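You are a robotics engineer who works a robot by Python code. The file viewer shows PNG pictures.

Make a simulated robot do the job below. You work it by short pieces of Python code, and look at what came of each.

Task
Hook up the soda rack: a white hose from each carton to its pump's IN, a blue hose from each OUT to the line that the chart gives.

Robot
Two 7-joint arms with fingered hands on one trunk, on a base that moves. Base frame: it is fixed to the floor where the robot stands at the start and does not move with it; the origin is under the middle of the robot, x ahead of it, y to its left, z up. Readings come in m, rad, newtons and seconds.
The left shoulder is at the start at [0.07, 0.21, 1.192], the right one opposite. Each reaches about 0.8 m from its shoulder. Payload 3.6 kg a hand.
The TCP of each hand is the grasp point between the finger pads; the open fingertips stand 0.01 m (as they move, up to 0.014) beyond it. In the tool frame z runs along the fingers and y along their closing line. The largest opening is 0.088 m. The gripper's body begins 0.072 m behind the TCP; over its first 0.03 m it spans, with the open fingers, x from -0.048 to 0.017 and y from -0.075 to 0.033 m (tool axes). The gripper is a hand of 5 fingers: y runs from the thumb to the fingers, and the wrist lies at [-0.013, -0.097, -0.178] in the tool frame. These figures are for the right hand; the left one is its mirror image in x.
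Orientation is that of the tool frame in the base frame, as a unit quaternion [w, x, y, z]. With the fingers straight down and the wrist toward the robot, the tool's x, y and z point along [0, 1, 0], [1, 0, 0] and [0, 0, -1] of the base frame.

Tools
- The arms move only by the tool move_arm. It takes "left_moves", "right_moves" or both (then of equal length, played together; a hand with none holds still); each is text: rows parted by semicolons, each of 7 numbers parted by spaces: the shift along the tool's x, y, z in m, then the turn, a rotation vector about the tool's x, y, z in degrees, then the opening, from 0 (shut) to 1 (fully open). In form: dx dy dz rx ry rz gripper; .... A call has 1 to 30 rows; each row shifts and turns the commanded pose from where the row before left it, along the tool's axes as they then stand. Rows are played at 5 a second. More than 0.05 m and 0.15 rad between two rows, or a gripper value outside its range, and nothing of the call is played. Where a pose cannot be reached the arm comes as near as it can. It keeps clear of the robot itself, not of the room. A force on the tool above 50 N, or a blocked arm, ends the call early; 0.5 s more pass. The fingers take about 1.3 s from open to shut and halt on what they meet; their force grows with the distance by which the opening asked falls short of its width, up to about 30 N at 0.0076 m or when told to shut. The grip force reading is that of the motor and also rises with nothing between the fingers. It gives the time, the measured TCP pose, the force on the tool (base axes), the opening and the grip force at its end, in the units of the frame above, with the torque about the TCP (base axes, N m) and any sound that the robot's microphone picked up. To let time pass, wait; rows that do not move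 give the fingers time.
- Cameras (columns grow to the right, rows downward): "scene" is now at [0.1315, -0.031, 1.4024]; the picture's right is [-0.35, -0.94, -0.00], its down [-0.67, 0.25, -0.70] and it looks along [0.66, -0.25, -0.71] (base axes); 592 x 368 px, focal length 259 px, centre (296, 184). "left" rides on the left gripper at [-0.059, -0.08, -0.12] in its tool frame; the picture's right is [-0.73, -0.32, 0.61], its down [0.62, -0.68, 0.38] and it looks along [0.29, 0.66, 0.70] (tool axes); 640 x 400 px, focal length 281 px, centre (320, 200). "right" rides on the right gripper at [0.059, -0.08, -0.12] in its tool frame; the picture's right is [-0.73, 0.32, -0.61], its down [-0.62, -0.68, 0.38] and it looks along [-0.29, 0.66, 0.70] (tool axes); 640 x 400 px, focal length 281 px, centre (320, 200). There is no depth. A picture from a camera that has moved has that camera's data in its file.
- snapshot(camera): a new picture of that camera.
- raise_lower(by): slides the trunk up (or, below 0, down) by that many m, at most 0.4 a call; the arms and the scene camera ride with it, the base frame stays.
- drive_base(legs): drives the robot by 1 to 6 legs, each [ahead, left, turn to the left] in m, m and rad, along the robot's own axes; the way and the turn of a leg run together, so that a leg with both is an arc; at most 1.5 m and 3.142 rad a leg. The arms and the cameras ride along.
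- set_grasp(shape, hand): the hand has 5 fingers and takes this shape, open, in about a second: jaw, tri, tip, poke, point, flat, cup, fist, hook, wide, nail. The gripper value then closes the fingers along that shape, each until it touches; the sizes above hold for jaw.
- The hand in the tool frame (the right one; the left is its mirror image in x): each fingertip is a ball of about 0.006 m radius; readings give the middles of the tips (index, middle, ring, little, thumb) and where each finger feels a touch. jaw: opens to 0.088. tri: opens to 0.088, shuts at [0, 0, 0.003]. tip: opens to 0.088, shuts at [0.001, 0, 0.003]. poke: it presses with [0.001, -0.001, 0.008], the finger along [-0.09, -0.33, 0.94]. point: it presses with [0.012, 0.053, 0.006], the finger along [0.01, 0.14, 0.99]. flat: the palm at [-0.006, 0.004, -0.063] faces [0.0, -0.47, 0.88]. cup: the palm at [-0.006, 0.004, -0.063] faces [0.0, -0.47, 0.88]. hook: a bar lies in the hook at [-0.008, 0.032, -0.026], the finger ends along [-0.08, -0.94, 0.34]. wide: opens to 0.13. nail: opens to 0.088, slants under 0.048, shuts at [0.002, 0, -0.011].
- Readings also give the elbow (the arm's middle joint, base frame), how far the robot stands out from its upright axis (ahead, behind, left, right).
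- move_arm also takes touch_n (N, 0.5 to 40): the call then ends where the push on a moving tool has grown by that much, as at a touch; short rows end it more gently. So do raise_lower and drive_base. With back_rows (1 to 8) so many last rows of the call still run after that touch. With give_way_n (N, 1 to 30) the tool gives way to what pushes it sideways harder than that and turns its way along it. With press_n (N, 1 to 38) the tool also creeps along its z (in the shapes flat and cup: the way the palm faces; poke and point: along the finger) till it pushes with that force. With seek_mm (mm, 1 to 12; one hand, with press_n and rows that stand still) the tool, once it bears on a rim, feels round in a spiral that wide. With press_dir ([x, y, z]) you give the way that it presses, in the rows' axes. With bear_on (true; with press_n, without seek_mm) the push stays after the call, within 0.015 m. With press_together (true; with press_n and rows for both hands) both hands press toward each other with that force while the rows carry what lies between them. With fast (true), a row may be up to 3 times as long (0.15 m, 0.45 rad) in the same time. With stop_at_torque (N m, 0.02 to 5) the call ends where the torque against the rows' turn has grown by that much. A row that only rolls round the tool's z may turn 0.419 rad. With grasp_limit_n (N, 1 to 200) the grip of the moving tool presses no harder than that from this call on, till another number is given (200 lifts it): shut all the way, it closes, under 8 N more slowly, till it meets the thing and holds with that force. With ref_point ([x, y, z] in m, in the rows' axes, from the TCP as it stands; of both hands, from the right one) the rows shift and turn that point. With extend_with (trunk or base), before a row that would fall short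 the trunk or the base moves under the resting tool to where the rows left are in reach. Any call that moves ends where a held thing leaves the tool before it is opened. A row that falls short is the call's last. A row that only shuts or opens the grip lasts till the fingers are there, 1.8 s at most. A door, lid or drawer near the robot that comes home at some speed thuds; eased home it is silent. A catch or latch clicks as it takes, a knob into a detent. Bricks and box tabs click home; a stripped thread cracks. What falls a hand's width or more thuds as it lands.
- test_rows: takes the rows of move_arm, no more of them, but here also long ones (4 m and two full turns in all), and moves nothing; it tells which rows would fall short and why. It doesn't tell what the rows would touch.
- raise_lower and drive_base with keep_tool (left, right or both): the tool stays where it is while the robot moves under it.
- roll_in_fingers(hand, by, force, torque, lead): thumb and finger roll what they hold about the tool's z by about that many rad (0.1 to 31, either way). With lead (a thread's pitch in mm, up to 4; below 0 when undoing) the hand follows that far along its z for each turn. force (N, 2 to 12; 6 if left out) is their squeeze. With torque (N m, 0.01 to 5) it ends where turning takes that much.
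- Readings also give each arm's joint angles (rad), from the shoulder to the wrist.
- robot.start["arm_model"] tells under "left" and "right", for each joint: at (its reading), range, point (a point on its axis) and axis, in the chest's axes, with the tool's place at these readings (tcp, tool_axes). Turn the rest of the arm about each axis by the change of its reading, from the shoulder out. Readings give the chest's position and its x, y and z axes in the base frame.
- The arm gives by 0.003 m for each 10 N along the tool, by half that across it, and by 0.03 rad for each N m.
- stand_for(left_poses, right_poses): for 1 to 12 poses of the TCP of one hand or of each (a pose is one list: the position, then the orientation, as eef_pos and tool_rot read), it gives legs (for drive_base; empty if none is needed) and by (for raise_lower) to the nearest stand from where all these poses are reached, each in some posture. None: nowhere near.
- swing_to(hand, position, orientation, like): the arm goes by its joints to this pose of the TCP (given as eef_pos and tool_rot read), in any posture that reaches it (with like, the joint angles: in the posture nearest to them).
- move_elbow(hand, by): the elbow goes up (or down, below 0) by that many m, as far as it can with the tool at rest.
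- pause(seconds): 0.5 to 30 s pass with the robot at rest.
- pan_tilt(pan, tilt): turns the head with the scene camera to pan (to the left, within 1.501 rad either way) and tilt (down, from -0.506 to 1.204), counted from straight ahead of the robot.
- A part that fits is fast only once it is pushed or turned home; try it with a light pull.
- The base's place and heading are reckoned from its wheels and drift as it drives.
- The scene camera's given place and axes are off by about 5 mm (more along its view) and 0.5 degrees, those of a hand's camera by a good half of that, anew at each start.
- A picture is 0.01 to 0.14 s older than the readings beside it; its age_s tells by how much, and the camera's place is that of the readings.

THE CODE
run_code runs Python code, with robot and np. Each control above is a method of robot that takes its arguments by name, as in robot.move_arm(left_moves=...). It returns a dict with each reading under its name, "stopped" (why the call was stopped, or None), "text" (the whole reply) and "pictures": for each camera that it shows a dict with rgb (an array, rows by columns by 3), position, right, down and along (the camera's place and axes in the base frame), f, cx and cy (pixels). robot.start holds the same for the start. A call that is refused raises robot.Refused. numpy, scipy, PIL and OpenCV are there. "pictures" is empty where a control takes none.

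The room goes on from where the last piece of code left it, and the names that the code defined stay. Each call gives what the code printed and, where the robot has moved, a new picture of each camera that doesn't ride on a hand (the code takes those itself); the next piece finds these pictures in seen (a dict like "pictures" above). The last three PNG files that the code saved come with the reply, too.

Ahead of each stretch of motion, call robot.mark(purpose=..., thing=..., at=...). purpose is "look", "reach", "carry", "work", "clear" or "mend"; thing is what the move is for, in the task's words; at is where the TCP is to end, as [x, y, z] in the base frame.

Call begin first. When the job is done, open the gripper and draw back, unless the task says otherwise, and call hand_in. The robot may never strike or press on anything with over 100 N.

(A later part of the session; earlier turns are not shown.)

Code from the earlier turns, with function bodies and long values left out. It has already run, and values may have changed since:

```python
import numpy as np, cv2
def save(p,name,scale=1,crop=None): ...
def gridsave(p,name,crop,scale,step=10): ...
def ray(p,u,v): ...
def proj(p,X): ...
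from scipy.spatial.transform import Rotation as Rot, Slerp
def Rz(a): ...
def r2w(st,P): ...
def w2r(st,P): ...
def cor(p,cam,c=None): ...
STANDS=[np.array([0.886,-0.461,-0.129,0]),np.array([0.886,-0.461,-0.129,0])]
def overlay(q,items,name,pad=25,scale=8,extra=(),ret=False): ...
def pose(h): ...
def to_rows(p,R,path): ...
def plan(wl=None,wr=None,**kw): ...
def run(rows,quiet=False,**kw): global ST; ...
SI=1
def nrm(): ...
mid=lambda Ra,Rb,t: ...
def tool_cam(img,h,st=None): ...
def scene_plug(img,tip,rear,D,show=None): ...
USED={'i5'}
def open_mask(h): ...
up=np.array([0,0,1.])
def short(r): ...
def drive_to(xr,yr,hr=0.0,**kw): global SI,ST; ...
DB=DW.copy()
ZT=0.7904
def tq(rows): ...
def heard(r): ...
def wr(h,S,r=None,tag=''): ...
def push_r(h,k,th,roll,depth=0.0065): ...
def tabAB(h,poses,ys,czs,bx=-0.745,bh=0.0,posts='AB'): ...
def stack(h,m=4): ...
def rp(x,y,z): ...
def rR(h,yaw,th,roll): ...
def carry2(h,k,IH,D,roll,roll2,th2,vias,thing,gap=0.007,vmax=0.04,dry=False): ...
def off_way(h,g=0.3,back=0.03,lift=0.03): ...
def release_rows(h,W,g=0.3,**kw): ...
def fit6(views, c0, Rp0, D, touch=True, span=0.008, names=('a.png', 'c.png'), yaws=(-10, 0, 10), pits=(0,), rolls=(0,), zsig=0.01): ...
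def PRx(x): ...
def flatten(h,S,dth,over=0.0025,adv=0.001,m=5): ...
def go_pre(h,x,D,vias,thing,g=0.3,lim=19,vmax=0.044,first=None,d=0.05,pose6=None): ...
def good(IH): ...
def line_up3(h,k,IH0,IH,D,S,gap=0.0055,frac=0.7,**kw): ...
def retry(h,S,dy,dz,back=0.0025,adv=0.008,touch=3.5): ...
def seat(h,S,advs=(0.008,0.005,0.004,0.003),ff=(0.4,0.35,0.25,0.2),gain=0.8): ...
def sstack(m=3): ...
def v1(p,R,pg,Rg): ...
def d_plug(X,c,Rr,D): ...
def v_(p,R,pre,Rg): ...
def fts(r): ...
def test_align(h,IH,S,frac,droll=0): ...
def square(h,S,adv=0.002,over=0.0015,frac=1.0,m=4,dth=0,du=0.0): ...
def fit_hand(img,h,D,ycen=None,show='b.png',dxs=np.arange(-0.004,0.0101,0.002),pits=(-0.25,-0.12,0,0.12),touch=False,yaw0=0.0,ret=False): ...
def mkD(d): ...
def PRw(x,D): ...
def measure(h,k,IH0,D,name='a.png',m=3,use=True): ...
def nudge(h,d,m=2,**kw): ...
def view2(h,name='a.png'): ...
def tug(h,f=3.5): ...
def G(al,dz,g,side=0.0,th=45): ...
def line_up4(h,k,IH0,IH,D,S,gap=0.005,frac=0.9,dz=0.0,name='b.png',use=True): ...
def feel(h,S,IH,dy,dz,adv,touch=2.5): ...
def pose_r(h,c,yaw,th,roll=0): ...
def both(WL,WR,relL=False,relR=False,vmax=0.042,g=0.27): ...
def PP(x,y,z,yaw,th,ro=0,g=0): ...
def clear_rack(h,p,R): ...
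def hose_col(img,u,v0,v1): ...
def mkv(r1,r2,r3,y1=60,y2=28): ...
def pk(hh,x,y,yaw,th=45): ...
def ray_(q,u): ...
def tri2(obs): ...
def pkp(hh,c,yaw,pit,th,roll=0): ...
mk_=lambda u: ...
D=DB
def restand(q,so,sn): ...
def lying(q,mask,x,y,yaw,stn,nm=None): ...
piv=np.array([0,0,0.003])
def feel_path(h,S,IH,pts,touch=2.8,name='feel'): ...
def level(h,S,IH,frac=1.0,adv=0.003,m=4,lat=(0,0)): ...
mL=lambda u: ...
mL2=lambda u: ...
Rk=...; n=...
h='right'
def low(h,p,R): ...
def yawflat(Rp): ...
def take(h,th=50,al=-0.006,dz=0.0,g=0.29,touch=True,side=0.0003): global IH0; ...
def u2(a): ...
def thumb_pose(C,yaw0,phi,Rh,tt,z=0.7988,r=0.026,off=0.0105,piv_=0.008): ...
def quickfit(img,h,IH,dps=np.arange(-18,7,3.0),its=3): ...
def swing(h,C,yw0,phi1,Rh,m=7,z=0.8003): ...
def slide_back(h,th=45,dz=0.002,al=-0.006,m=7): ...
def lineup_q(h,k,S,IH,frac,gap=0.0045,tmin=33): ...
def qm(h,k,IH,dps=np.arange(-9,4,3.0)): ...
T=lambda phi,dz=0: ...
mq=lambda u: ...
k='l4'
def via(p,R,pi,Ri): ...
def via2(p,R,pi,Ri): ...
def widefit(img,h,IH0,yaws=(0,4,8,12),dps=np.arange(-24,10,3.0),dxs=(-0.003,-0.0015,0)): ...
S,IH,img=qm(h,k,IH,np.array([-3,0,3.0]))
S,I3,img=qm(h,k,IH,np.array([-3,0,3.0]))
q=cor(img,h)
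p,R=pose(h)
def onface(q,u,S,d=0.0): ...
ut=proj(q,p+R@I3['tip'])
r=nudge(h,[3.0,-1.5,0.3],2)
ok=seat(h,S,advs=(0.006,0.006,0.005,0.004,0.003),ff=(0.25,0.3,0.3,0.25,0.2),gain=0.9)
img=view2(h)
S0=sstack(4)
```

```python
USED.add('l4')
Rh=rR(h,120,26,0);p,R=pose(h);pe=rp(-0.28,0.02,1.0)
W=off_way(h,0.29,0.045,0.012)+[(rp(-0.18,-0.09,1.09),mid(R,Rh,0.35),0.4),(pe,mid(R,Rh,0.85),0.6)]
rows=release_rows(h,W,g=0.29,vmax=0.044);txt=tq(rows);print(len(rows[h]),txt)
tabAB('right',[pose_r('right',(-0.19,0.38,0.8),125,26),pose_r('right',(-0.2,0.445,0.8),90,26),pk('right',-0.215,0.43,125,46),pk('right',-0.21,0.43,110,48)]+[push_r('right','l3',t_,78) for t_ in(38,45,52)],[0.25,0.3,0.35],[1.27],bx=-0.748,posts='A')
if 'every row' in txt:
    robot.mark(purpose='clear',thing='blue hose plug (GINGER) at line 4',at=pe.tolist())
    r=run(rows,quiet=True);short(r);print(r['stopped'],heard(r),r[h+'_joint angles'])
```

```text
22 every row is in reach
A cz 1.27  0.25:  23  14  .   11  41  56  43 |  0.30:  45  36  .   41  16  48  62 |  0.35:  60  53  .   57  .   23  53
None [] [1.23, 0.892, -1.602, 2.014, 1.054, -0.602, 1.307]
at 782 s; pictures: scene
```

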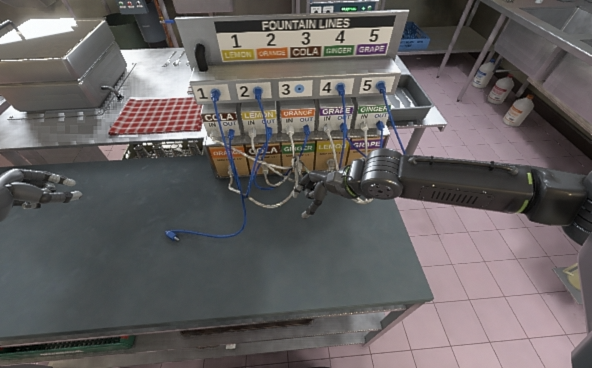

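```python
tabAB('right',[pose_r('right',(-0.19,0.38,0.8),125,26),pose_r('right',(-0.2,0.445,0.8),90,26),pk('right',-0.22,0.425,135,46),pk('right',-0.215,0.43,125,46),pk('right',-0.21,0.43,110,48)]+[push_r('right','l3',t_,78) for t_ in(38,45,52)],[0.26,0.3,0.34],[1.2,1.15],bx=-0.748,posts='A')
```

```text
A cz 1.2  0.26:  49  32  .   32  47  32  47  41 |  0.30:  61  46  32  46  59  19  40  53 |  0.34:  72  58  44  57  69  .   30  47
A cz 1.15  0.26:  55  37  34  45  54  24  40  41 |  0.30:  67  49  48  57  65  .   33  46 |  0.34:  78  56  50  68  76  .   21  39
at 782 s; pictures: none, as the robot has not moved
```

```python
robot.mark(purpose='reach',thing='blue hose plug (COLA), free end',at=rp(-0.2,0.38,0.8).tolist())
ST=robot.pan_tilt(pan=-0.1,tilt=0.86)
img=drive_to(-0.749,0.28);st=STANDS[SI];n=nrm();Rk=Rz(st[2])
S0=sstack(5);u0=proj(cor(S0,'scene'),rp(-0.217,0.389,0.8));print(u0,ST['chest position'])
gridsave(S0,'a.png',(int(u0[0])-25,int(u0[1])-25,int(u0[0])+55,int(u0[1])+25),14,5)
```

```text
drive [-0.002  0.219] 0.0 None []
relocated by [-2.1 -3.9 -0.5  0. ] rms 0.0 1 base in rack frame [-0.747  0.293 -0.002]
[247.5465 234.6174] [0.2062, -0.0847, 1.2739]
at 786 s; pictures: scene, a.png
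```

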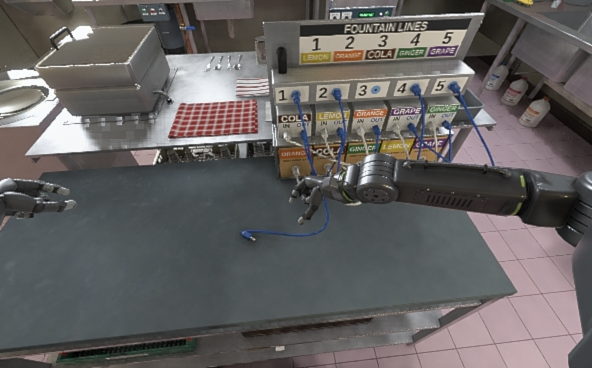

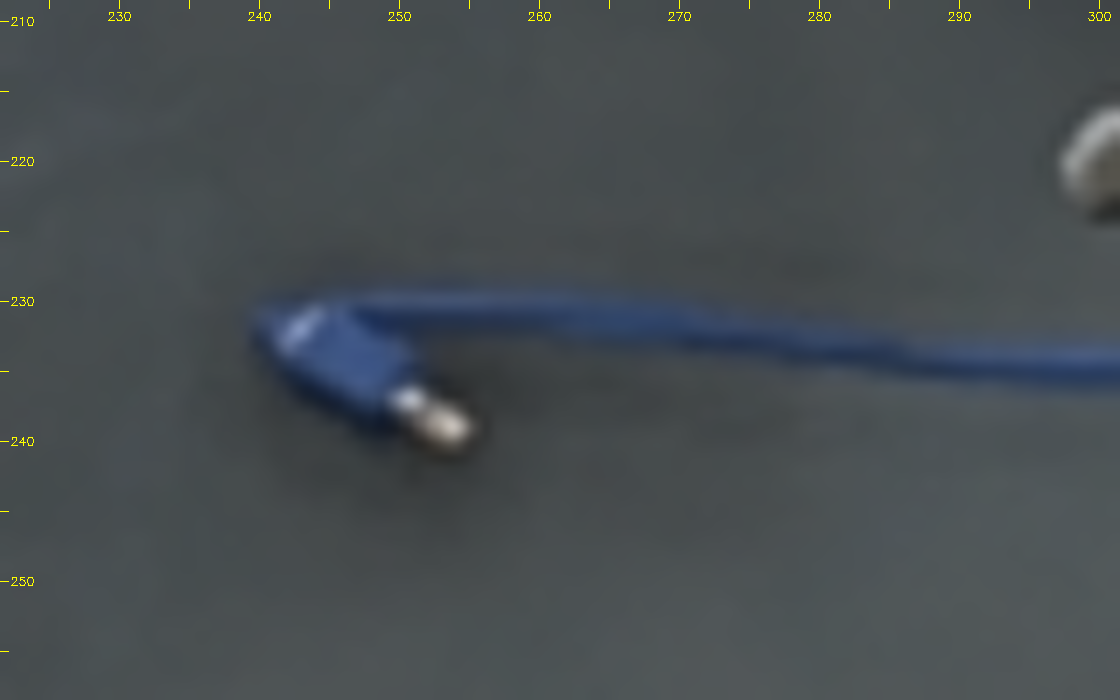

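```python
x=scene_plug(S0,(255,239.5),(242,232),DB);C=w2r(st,x[[0,1,3]]);yw0=np.degrees(x[2]-st[2])%360;print(C,yw0)
Rh=rR(h,122,24,0);tt=np.array([0,-0.0329,0.002])
ph=thumb_pose(C,yw0,yw0+2,Rh,tt,z=0.801,r=0.047,off=0.011,piv_=0.026)+up*0.135;print(w2r(st,ph))
rows=plan(wr=[(ph,Rh,0.6)],vmax=0.04);txt=tq(rows);print(len(rows[h]),txt)
if 'every row' in txt:
    r=run(rows,quiet=True);short(r)
    ST=robot.raise_lower(by=-0.09);print(ST['stopped'],ST['chest position'],w2r(st,pose(h)[0]),ST[h+'_joint angles'])
    img=stack(h,3);save(img,'b.png',scale=2);qh=cor(img,h);print(proj(qh,r2w(st,C)))
    c1,Rp1=fit6([(qh,lambda u:u[0]>263 and u[1]>296,1)],r2w(st,C),Rz(st[2]+np.radians(yw0)),DB,names=('a.png',None),rolls=(-15,0,15))
```

```text
scene plug [ 0.7429 -0.0784 -2.3868] -> [ 0.7456 -0.0773 -2.4809  0.7987] -142.1 0.41 18 rack frame [-0.216  0.391  0.799]
[-0.2158  0.3905  0.7988] 227.62103387887458
[-0.192   0.3836  0.9378]
6 every row is in reach
None [0.2075, -0.0836, 1.1844] [-0.1906  0.3857  0.8478] [1.281, 0.257, -1.714, 1.278, 1.335, -0.532, 0.667]
[255.9163 305.9992]
-15.1 [-0.2208  0.3902  0.8004] yaw,pitch,roll [-127.5   -4.6   -7.7] 0.32 136
-15.09 [-0.2207  0.3901  0.8004] yaw,pitch,roll [-127.8   -3.9   -9.5] 0.3 131
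-14.67 [-0.22    0.39    0.8021] yaw,pitch,roll [-129.4   12.1   13.6] 0.41 141
at 789 s; pictures: scene, b.png, a.png
```

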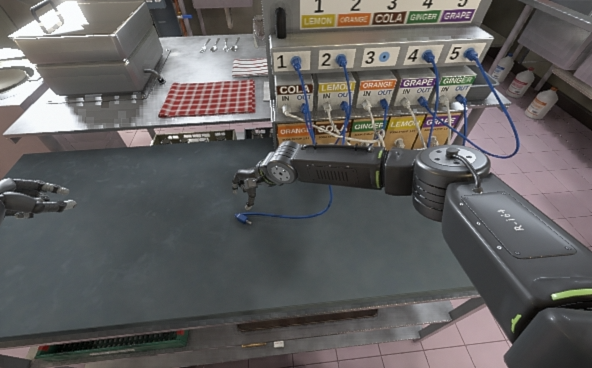

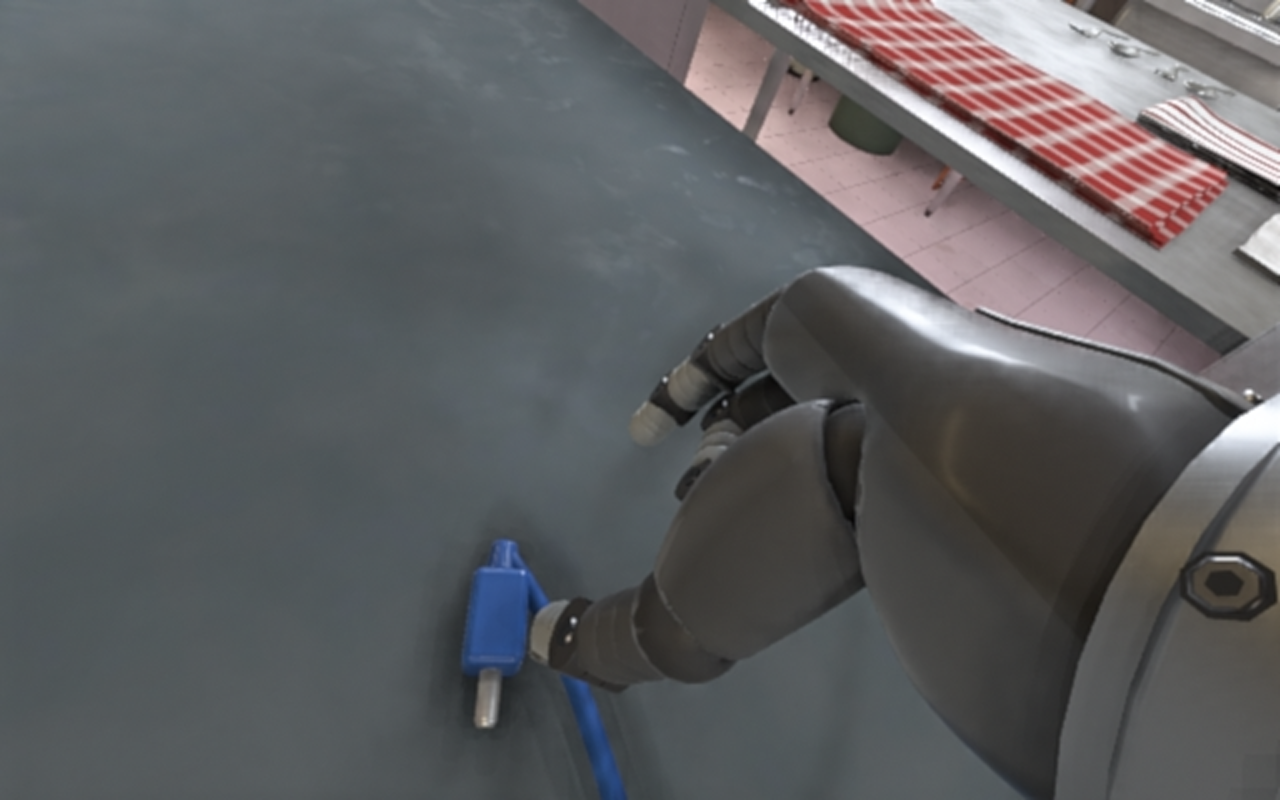

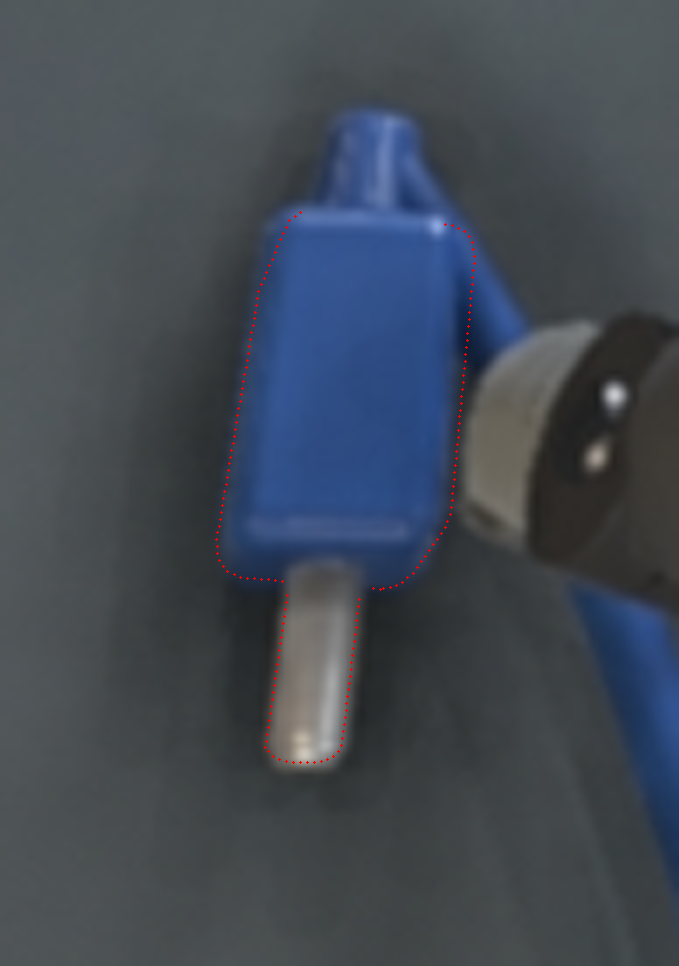

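```python
C=w2r(st,c1);yw0=232.3;Rf=Rz(st[2]+np.radians(yw0));cb=r2w(st,C)
for u in [(266,295),(287,342),(297,365),(305,388)]:
    o,v=ray(qh,*u);print(u,[(Rf.T@(o+v*((ZT+z_-o[2])/v[2])-cb)*1e3).round(1)[:2].tolist() for z_ in (0.004,0.012,0.02)])
p,R=pose(h);tt=np.array(ST[h+'_fingertips'][4])
def T(phi,dz=0,hy=122,r_=0.047,off=0.0108):
    Rt=rR(h,hy,24,0);return (thumb_pose(C,yw0,phi,Rt,tt,z=0.8008,r=r_,off=off,piv_=0.026)+up*dz,Rt,0.6)
phis=np.linspace(yw0,112,14)
path=[T(yw0+1.5,0.028),T(yw0+1.5,0.012),T(yw0+1.5,0.003),T(yw0+1.5,0)]+[T(ph_,0,122-34*max(0,(i-3)/10),0.047-0.003*i/13) for i,ph_ in enumerate(phis)]
print('thumb start in plug frame',(Rf.T@(path[3][0]+path[3][1]@tt-cb)*1e3).round(1))
rows={h:to_rows(p,R,path)};print(tq(rows))
```

```text
(266, 295) [[-12.1, 9.4], [-9.2, 8.8], [-6.3, 8.3]]
(287, 342) [[15.0, 24.6], [16.7, 23.4], [18.4, 22.1]]
(297, 365) [[26.8, 31.1], [28.0, 29.5], [29.1, 28.0]]
(305, 388) [[37.8, 35.9], [38.5, 34.2], [39.2, 32.4]]
thumb start in plug frame [20.7 12.   0.4]
every row is in reach
at 789 s; pictures: scene
```

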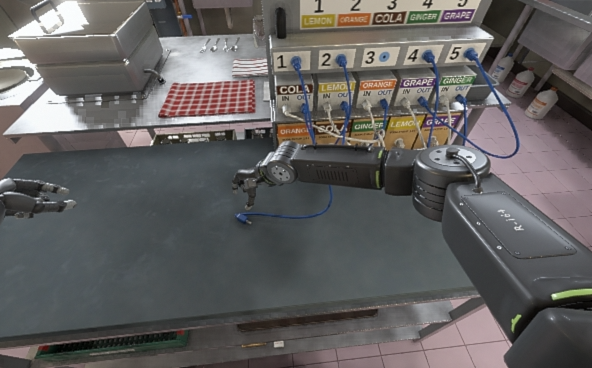

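```python
robot.mark(purpose='work',thing='blue hose plug (COLA): swing it round on the table',at=path[-1][0].tolist())
r=run(rows,quiet=True);short(r);print(r['stopped'],r[h+'_contact_force'],r.get(h+'_touch'),r[h+'_joint angles'])
img=stack(h,3);gridsave(img,'b.png',(205,215,375,345),7,5);qh=cor(img,h)
```

```text
None [-0.5, 0.2, 1.1] None [1.019, 0.037, -1.539, 1.244, 0.396, -0.925, 1.684]
at 793 s; pictures: scene, b.png
```

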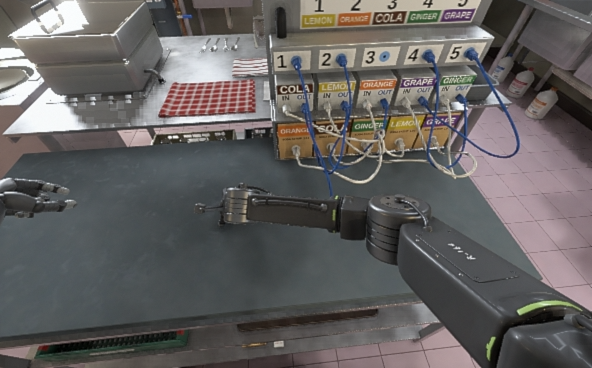

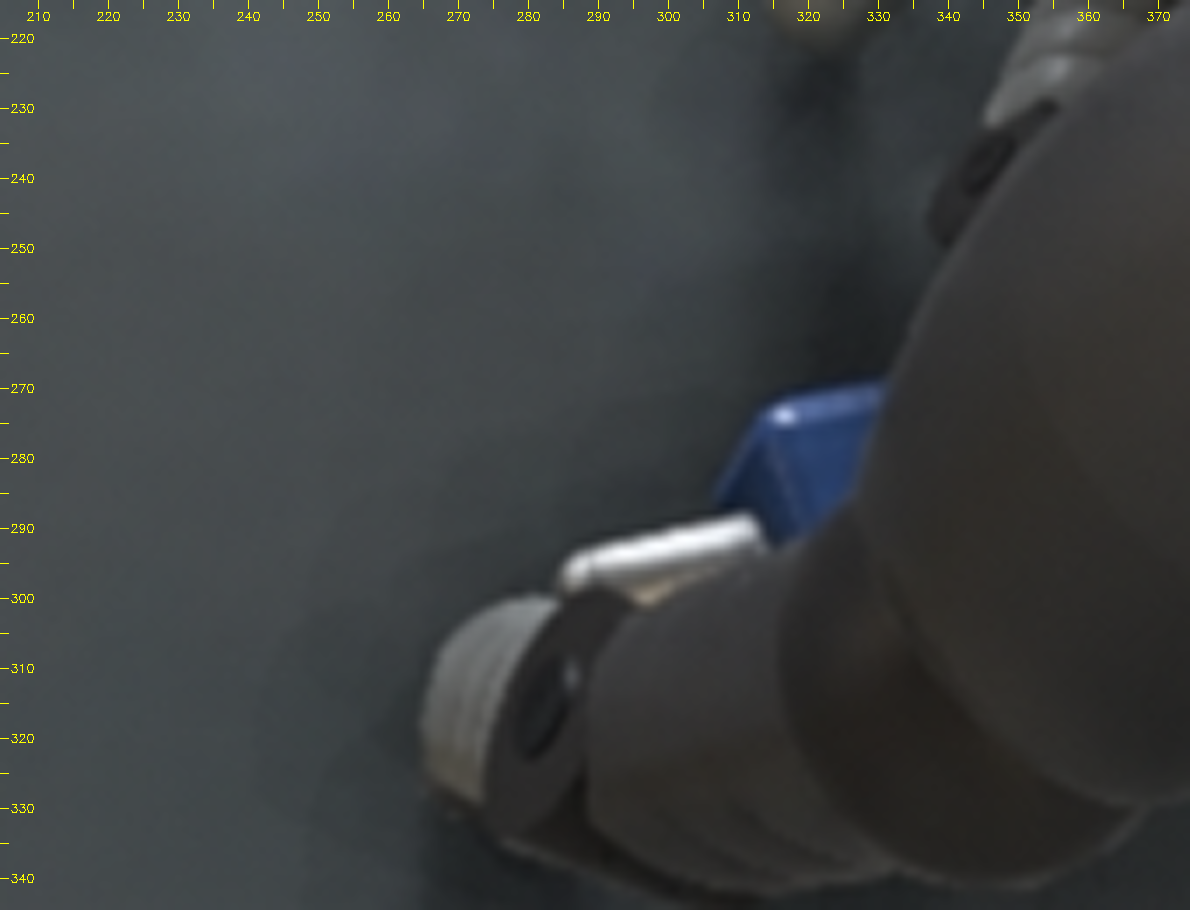

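```python
def on_z(q,u,z):
    o,v=ray(q,*u);return o+v*((z-o[2])/v[2])
tp=on_z(qh,(285,300.5),0.7987);bp=on_z(qh,(314,293.5),0.7987);a=(tp-bp)/np.linalg.norm(tp-bp)
c1=tp-a*0.0272;Rf=Rz(np.arctan2(a[1],a[0]));print(w2r(st,c1),np.degrees(np.arctan2(a[1],a[0])-st[2]))
g_=G(-0.006,0.001,0.3,0,47);pre=g_[0]-g_[1][:,2]*0.032+up*0.004;p,R=pose(h)
W=[(p+Rf[:,1]*0.004+up*0.012,R,0.58),(pre,g_[1],0.3)]
rows=plan(wr=W,vmax=0.014);txt=tq({h:rows[h]+['0 0 0.035 0 0 0 0.3']});print(len(rows[h]),txt)
if 'every row' in txt:
    robot.mark(purpose='reach',thing='blue hose plug (COLA)',at=g_[0].tolist())
    r=run(rows,quiet=True);short(r);print(r[h+'_joint angles'])
    img=stack(h,3);qh=cor(img,h);gridsave(img,'b.png',(205,215,375,345),7,5)
    c1,Rp1=fit6([(qh,open_mask(h),1)],c1,Rf,DB,names=('a.png',None),rolls=(-15,0,15),span=0.0096)
```

```text
[-0.2088  0.4254  0.7988] 125.84033936163868
9 every row is in reach
[0.993, 0.145, -1.299, 0.869, 1.976, -0.709, -0.18]
-14.6 [-0.2076  0.4239  0.7997] yaw,pitch,roll [125.5  -0.6   8.3] 0.27 105
-14.6 [-0.2076  0.4239  0.7997] yaw,pitch,roll [125.4  -0.5   8.9] 0.26 105
-14.56 [-0.2076  0.424   0.7997] yaw,pitch,roll [125.4  -0.4   8.7] 0.27 104
at 797 s; pictures: scene, b.png, a.png
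```

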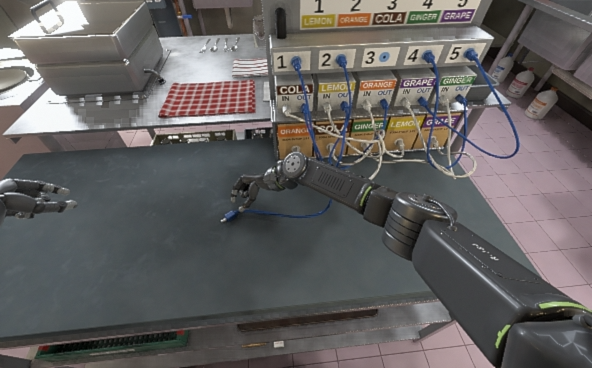

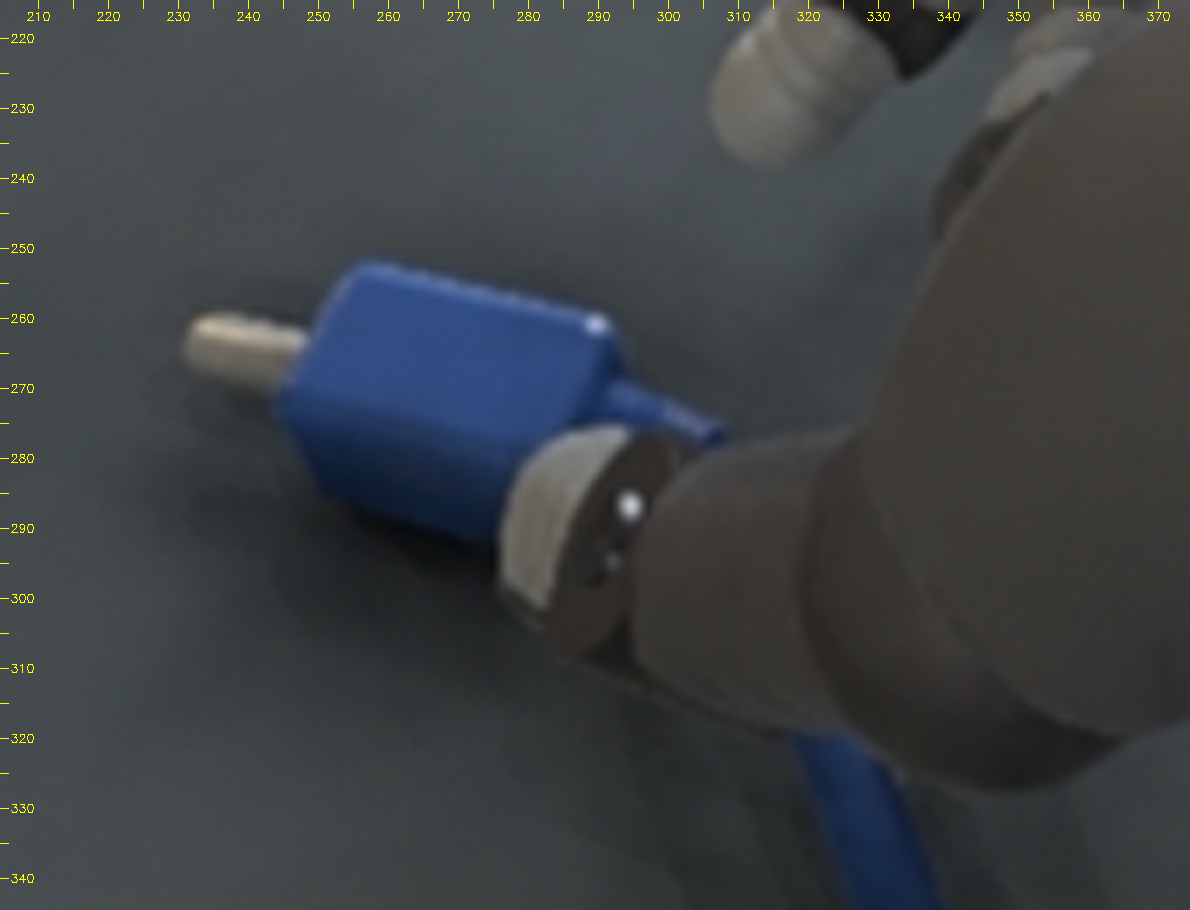

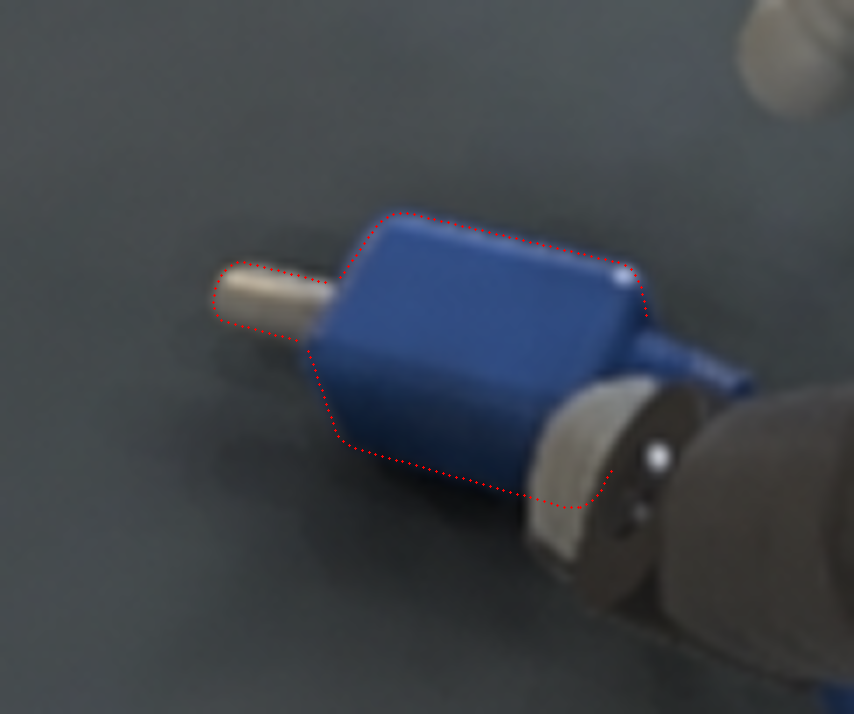

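```python
Rf=yawflat(Rp1)@Rot.from_rotvec([np.radians(2),0,0]).as_matrix();c1[2]=0.7992
g_=G(-0.0062,0.0008,0.29,0.0003,47)
rows=plan(wr=[g_],vmax=0.011);r=run(rows,quiet=True);short(r);e=Rf.T@(pose(h)[0]-g_[0]);print('down err',(e*1e3).round(1),r[h+'_contact_force'],r.get(h+'_touch'),'height',((pose(h)[0]+pose(h)[1]@piv)[2]-ZT)*1e3)
if not r.get(h+'_touch') and np.abs(e).max()<0.0025:
    r=run({h:['0 0 0 0 0 0 0']},quiet=True,grasp_limit_n=19);short(r);print(fts(r))
    IH0=fit_hand(stack(h,2),h,DB,touch=True,pits=(-0.08,0.04,0.14),dxs=np.arange(-0.002,0.0061,0.002))
else: img=view2(h)
```

```text
down err [ 1.7 -0.7 -2.4] [-0.8, 1.1, 1.1] [[-0.004, 0.0199, 0.0095], None, None, None, None] height 7.149435713321384
at 798 s; pictures: scene, a.png
```

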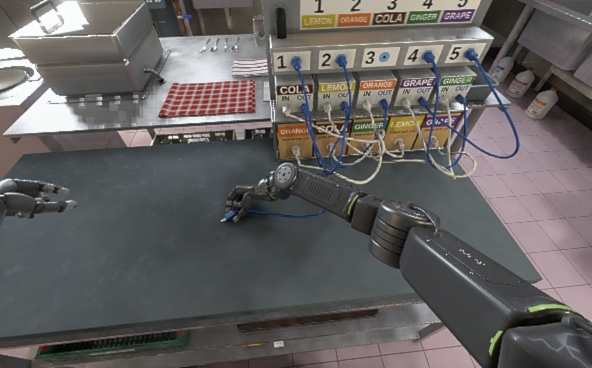

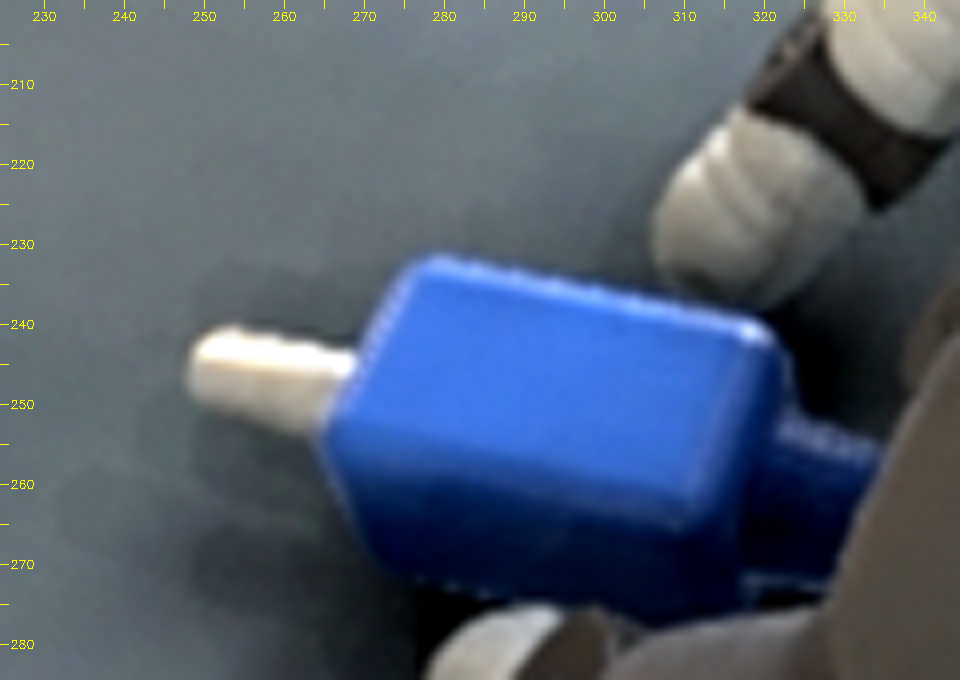

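```python
p,R=pose(h);t_=p+Rf@[-0.0017,0.0007,0.003]
r=run({h:to_rows(p,R,[(t_+up*0.001,R,0.29),(t_,R,0.29)])},quiet=True);e=Rf.T@(pose(h)[0]-g_[0]);hh=((pose(h)[0]+pose(h)[1]@piv)[2]-ZT)*1e3;print((e*1e3).round(1),r.get(h+'_touch'),'height',round(hh,1))
if not r.get(h+'_touch') and 8.5<hh<12:
    r=run({h:['0 0 0 0 0 0 0']},quiet=True,grasp_limit_n=19);short(r);print(fts(r))
    IH0=fit_hand(stack(h,2),h,DB,touch=True,pits=(-0.08,0.04,0.14),dxs=np.arange(-0.002,0.0061,0.002))
```

```text
[-0.5  0.6  1. ] None height 10.6
('w 0.0110 gf 19.0 d 23.9', [[0.0, 0.013, 0.0027], [-0.0001, -0.0109, 0.0025]], [[0.0002, 0.0092, 0.0028], [0.0005, -0.0068, 0.0023]], [-0.8, 0.4, -0.4])
-13.72 [ 3.8 -0.1 -4. ] [0.4 5.2 2.6] 0.34 90 low 0.7
-13.6 [ 2.9  0.1 -3.3] [0.2 2.8 4.5] 0.34 91 low 1.9
-11.44 [ 2.3 -0.  -3.3] [0.6 9.  0.2] 0.41 73 low 0.7
-9.16 [ 0.6 -0.1 -3.3] [ 0.1  9.5 -0.4] 0.34 45 low 0.6
pinch in plug frame [-7.3  0.4  2.7]
at 800 s; pictures: scene, b.png
```

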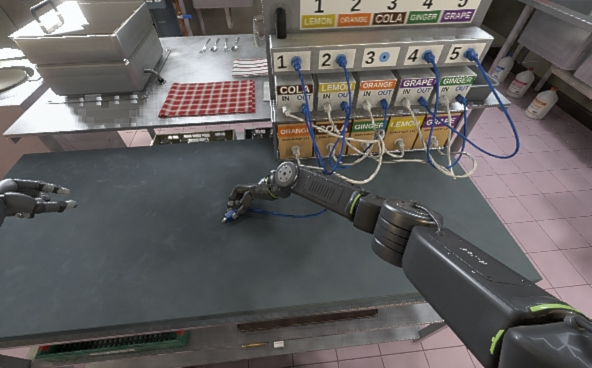

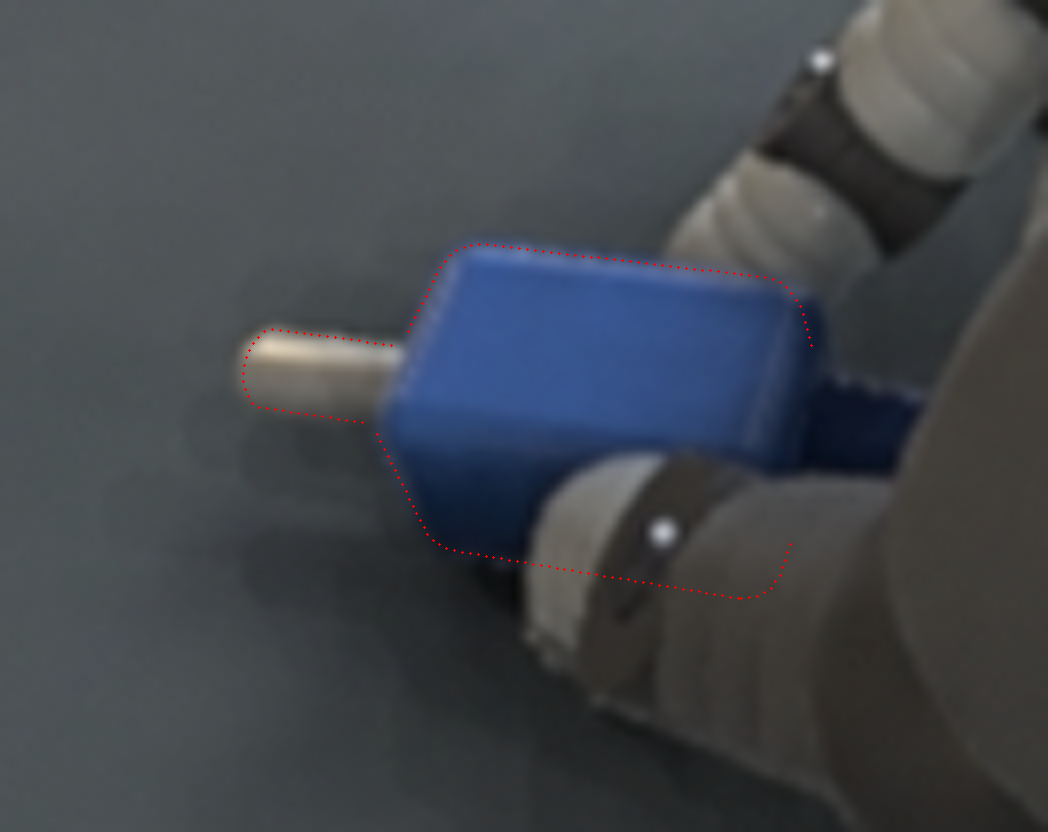

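```python
k='l3'
def mkvia(r1,r2):
    return lambda p,R,pi,Ri:[(p+Rk@[-0.008,-0.005,0.035],R,0),PP(-0.29,0.31,0.93,88,45,r1*0.4),PP(-0.29,0.15,1.04,45,45,r1),PP(-0.17,0.02,1.09,12,47,r2),(pi-n*0.05,Ri,0)]
r=None
for roll in (88,78,68):
    r=carry2(h,k,IH0,DB,roll,roll,50,[mkvia(55,roll-5),mkvia(40,roll-12)],'blue hose plug (COLA) to line 3',gap=0.011,vmax=0.044)
    if r is not None:break
if r is not None:
    S,IH,img=measure(h,k,IH0,D,m=1);save(img,'b.png',scale=2)
```

```text
26 rows 25 +5: every row is in reach
carried None F [0.3, -0.3, -0.9] w 0.0104 gf 18.7 q [1.477, 0.843, -1.332, 1.014, 1.939, -0.953, 2.466] [[-0.0002, 0.0121, 0.0033], [0.0008, -0.0112, 0.002]] []
pnp {'l3': [0.0, -0.0]} shift [0.  0.2 0.3] along ray -0.0 +- 2.0
thumb [ 1.  -0.5] 0.7 index [ 0.4 -0.3] 0.88 -> yaw -1.0 | fit slip [-1.3  0.4  0. ] roll,pitch,yaw [ 0.  -4.9 -0.4] 103 0.33
tip rel [-14.7  -5.9  -5. ] axis off [-5.  -0.6] tilt 50.2
at 806 s; pictures: scene, a.png, b.png
```

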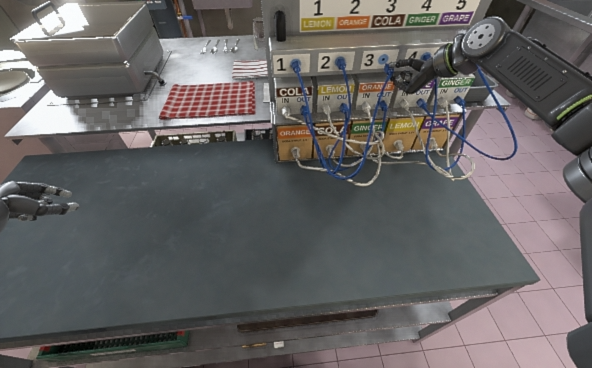

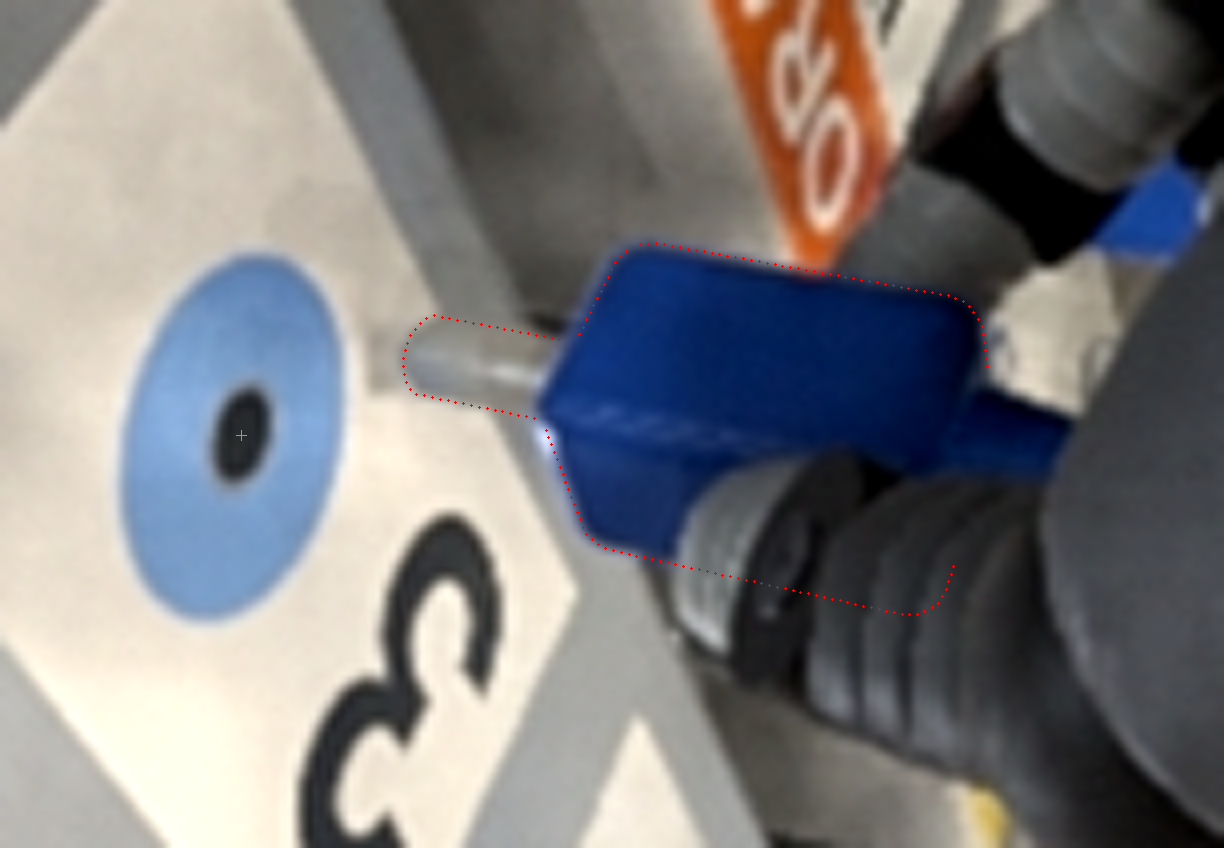

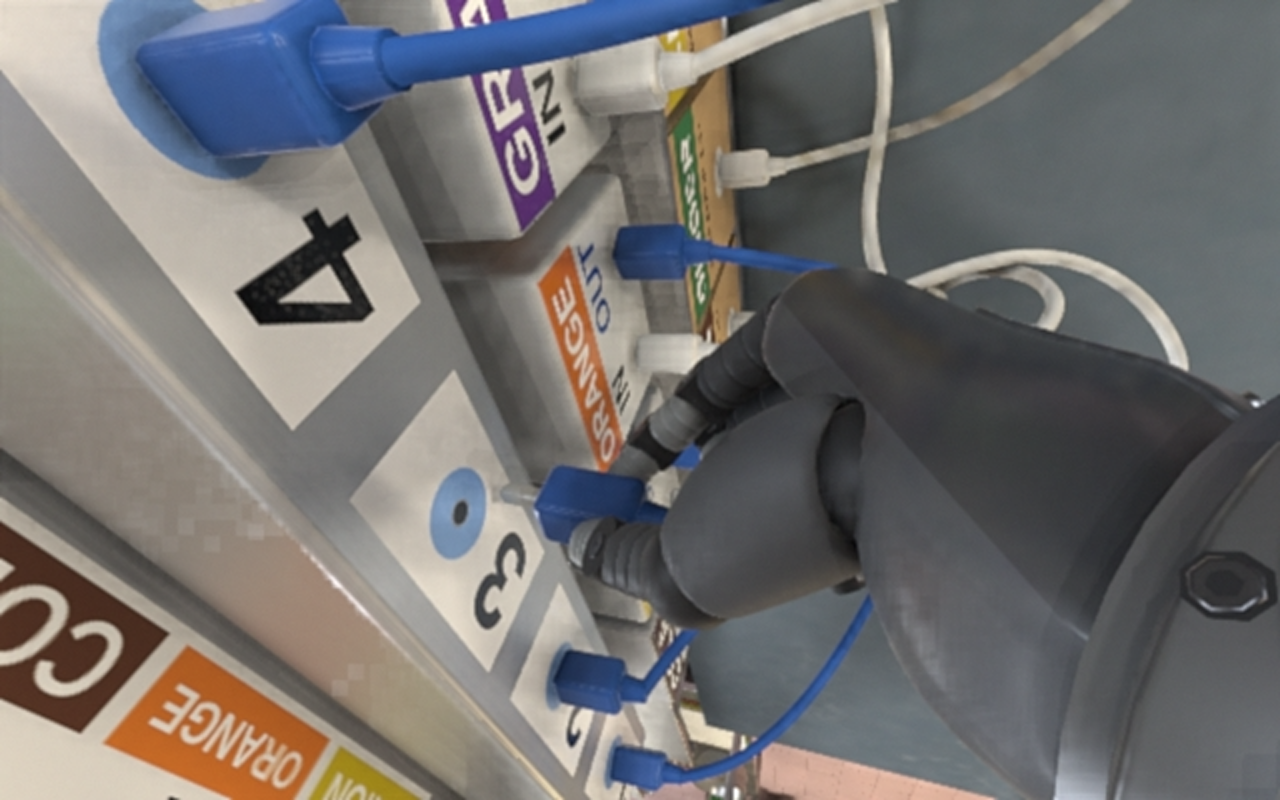

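```python
r=lineup_q(h,k,S,IH,0.7,gap=0.0055)
S,IH,img=qm(h,k,IH,np.array([-6,-3,0,3.0]));p,R=pose(h);overlay(tool_cam(img,h),[(IH['c'],IH['R'],DB)],'b.png',36,8)
d=Rk.T@(p+R@IH['tip']-S)*1e3;print(d.round(1),fts(r))
if IH['rms']<0.45 and np.linalg.norm(d[1:])<3.0 and abs(IH['d'][1])<2.5:
    robot.mark(purpose='work',thing='blue hose plug (COLA) into line 3',at=(p+n*0.019).tolist())
    r=feel_path(h,S,IH,[(x_,-d[1],-d[2]) for x_ in np.arange(0.5,-d[0]+6,2)])
    img=view2(h)
```

```text
lined up None [-0.1, 0.3, 0.0] [1.482, 0.778, -1.297, 0.885, 1.979, -1.019, 2.339]
t 807.3 dpitch [-1.1 -0.5  0.2] rms 0.33 75 tip n,y,u [-5.3 -0.4 -0.5] axis y,u [-0.5  2.1] tilt 46.8
[-5.3  0.5  0.4] ('w 0.0104 gf 19.0 d 23.4', [[-0.0002, 0.0121, 0.0033], [0.0008, -0.0112, 0.002]], [[0.0003, 0.01, 0.0037], [0.0018, -0.0073, 0.002]], [-0.1, 0.3, 0.0])
feel stopped in row 6 ( pinch rel [-31.6  -2.7   1.8] F [-2.1 -0.2 -1.5] Ftool [-1.3  1.6 -1.6] M [ 0.02 -0.06  0.02] gf 19.0 [[-0.1, 13.0, 3.6], [-0.4, -10.4, 2.0]] []
  tip [ 1.7 -1.3  0.8] moved [ 7.  -1.7  0.4]
at 809 s; pictures: scene, b.png, a.png
```

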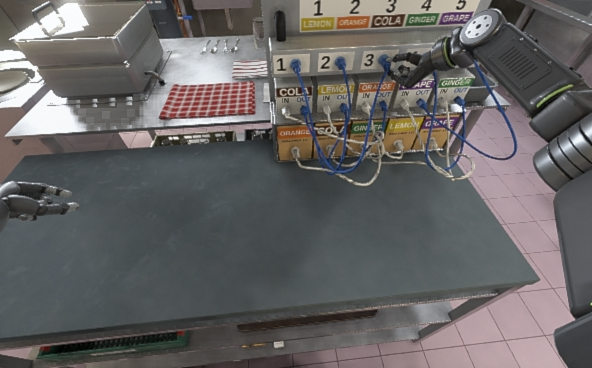

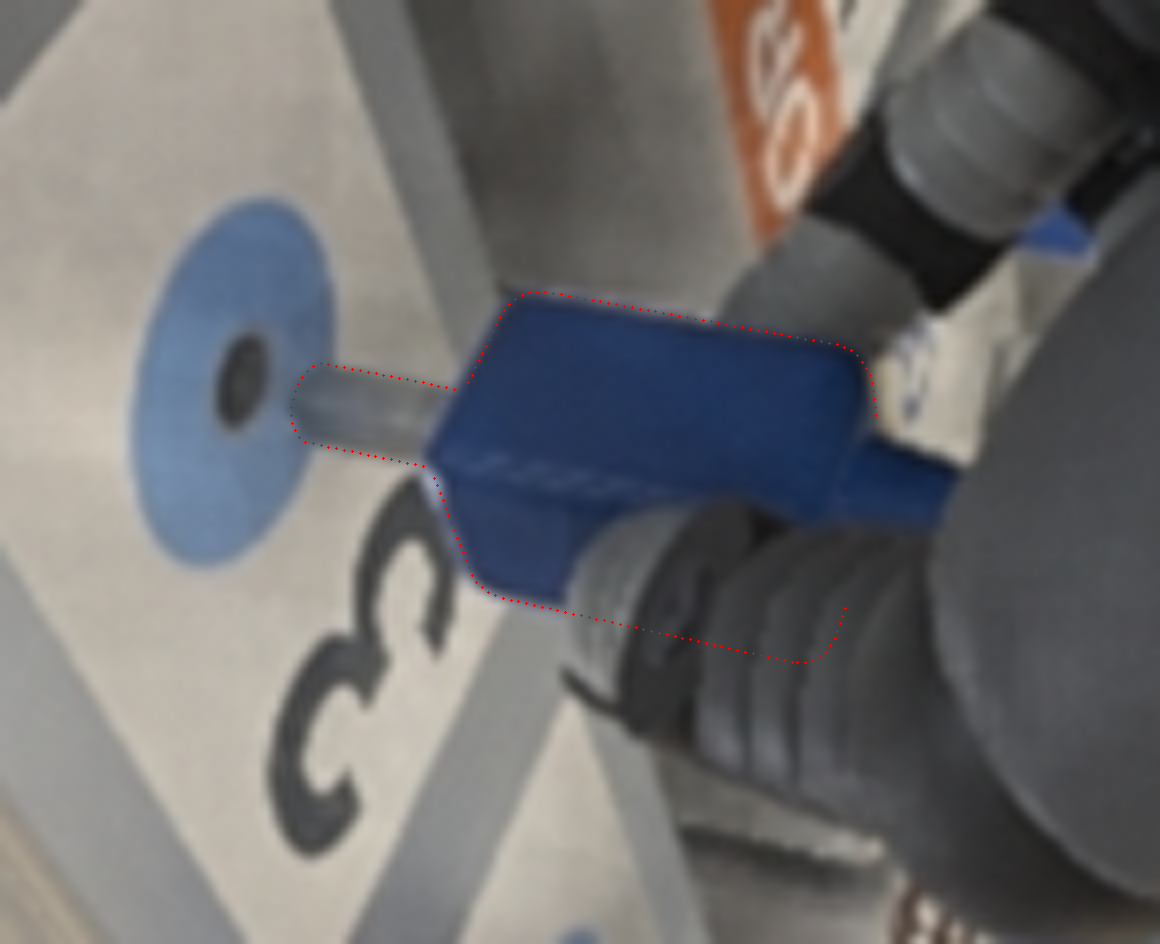

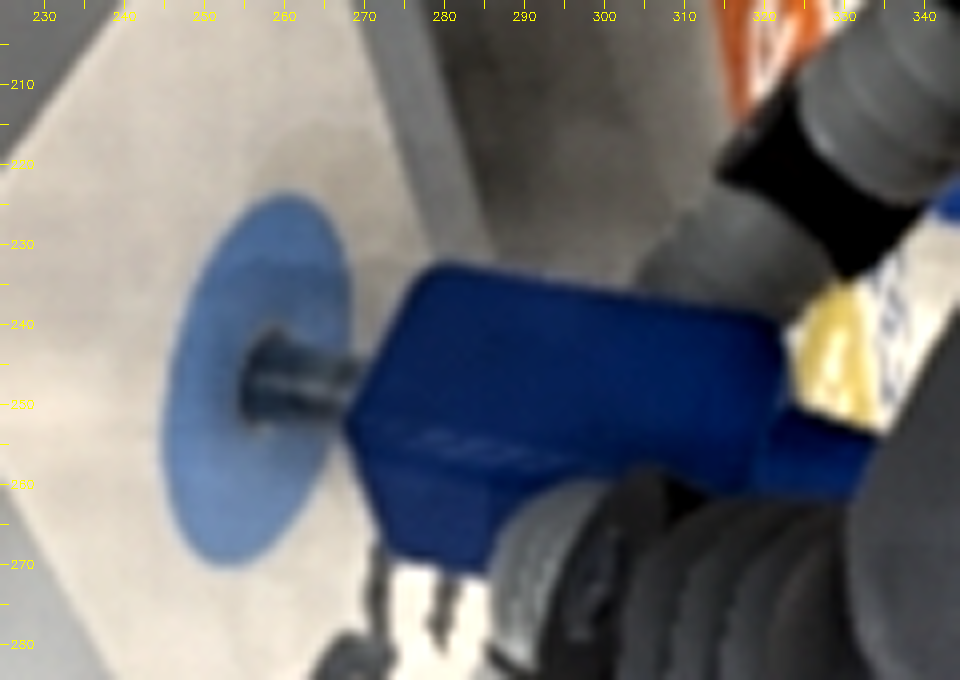

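```python
ok=seat(h,S,advs=(0.005,0.006,0.005,0.004,0.003,0.003),ff=(0.1,0.3,0.3,0.25,0.2,0.2),gain=0.9);print('seated',ok)
if ok: tug(h,4)
img=view2(h)
```

```text
seat None pinch rel [-25.5  -3.5   1.2] F [-4.6 -0.7 -1.5] Ftool [-2.7  1.7 -3.8] M [-0.01  0.01 -0.  ] gf 19.1 [[-0.1, 13.0, 3.6], [-0.4, -10.4, 2.0]] []
seat None pinch rel [-24.4  -4.1   3. ] F [-11.1   0.   -3.8] Ftool [-7.6  4.2 -7.9] M [-0.   -0.07 -0.07] gf 18.7 [[-0.1, 13.0, 3.6], [-0.4, -10.4, 2.0]] []
seat None pinch rel [-18.8  -3.4   4.5] F [-14.1  -0.5  -4.1] Ftool [ -9.3   4.7 -10.4] M [ 0.01 -0.07 -0.06] gf 19.1 [[-0.1, 13.0, 3.6], [-0.2, -9.0, 2.8]] ['heard: snap']
seated True
tug: moved mm -4.5 F [ 7.3 -1.3  1.8] []
at 813 s; pictures: scene, a.png
```

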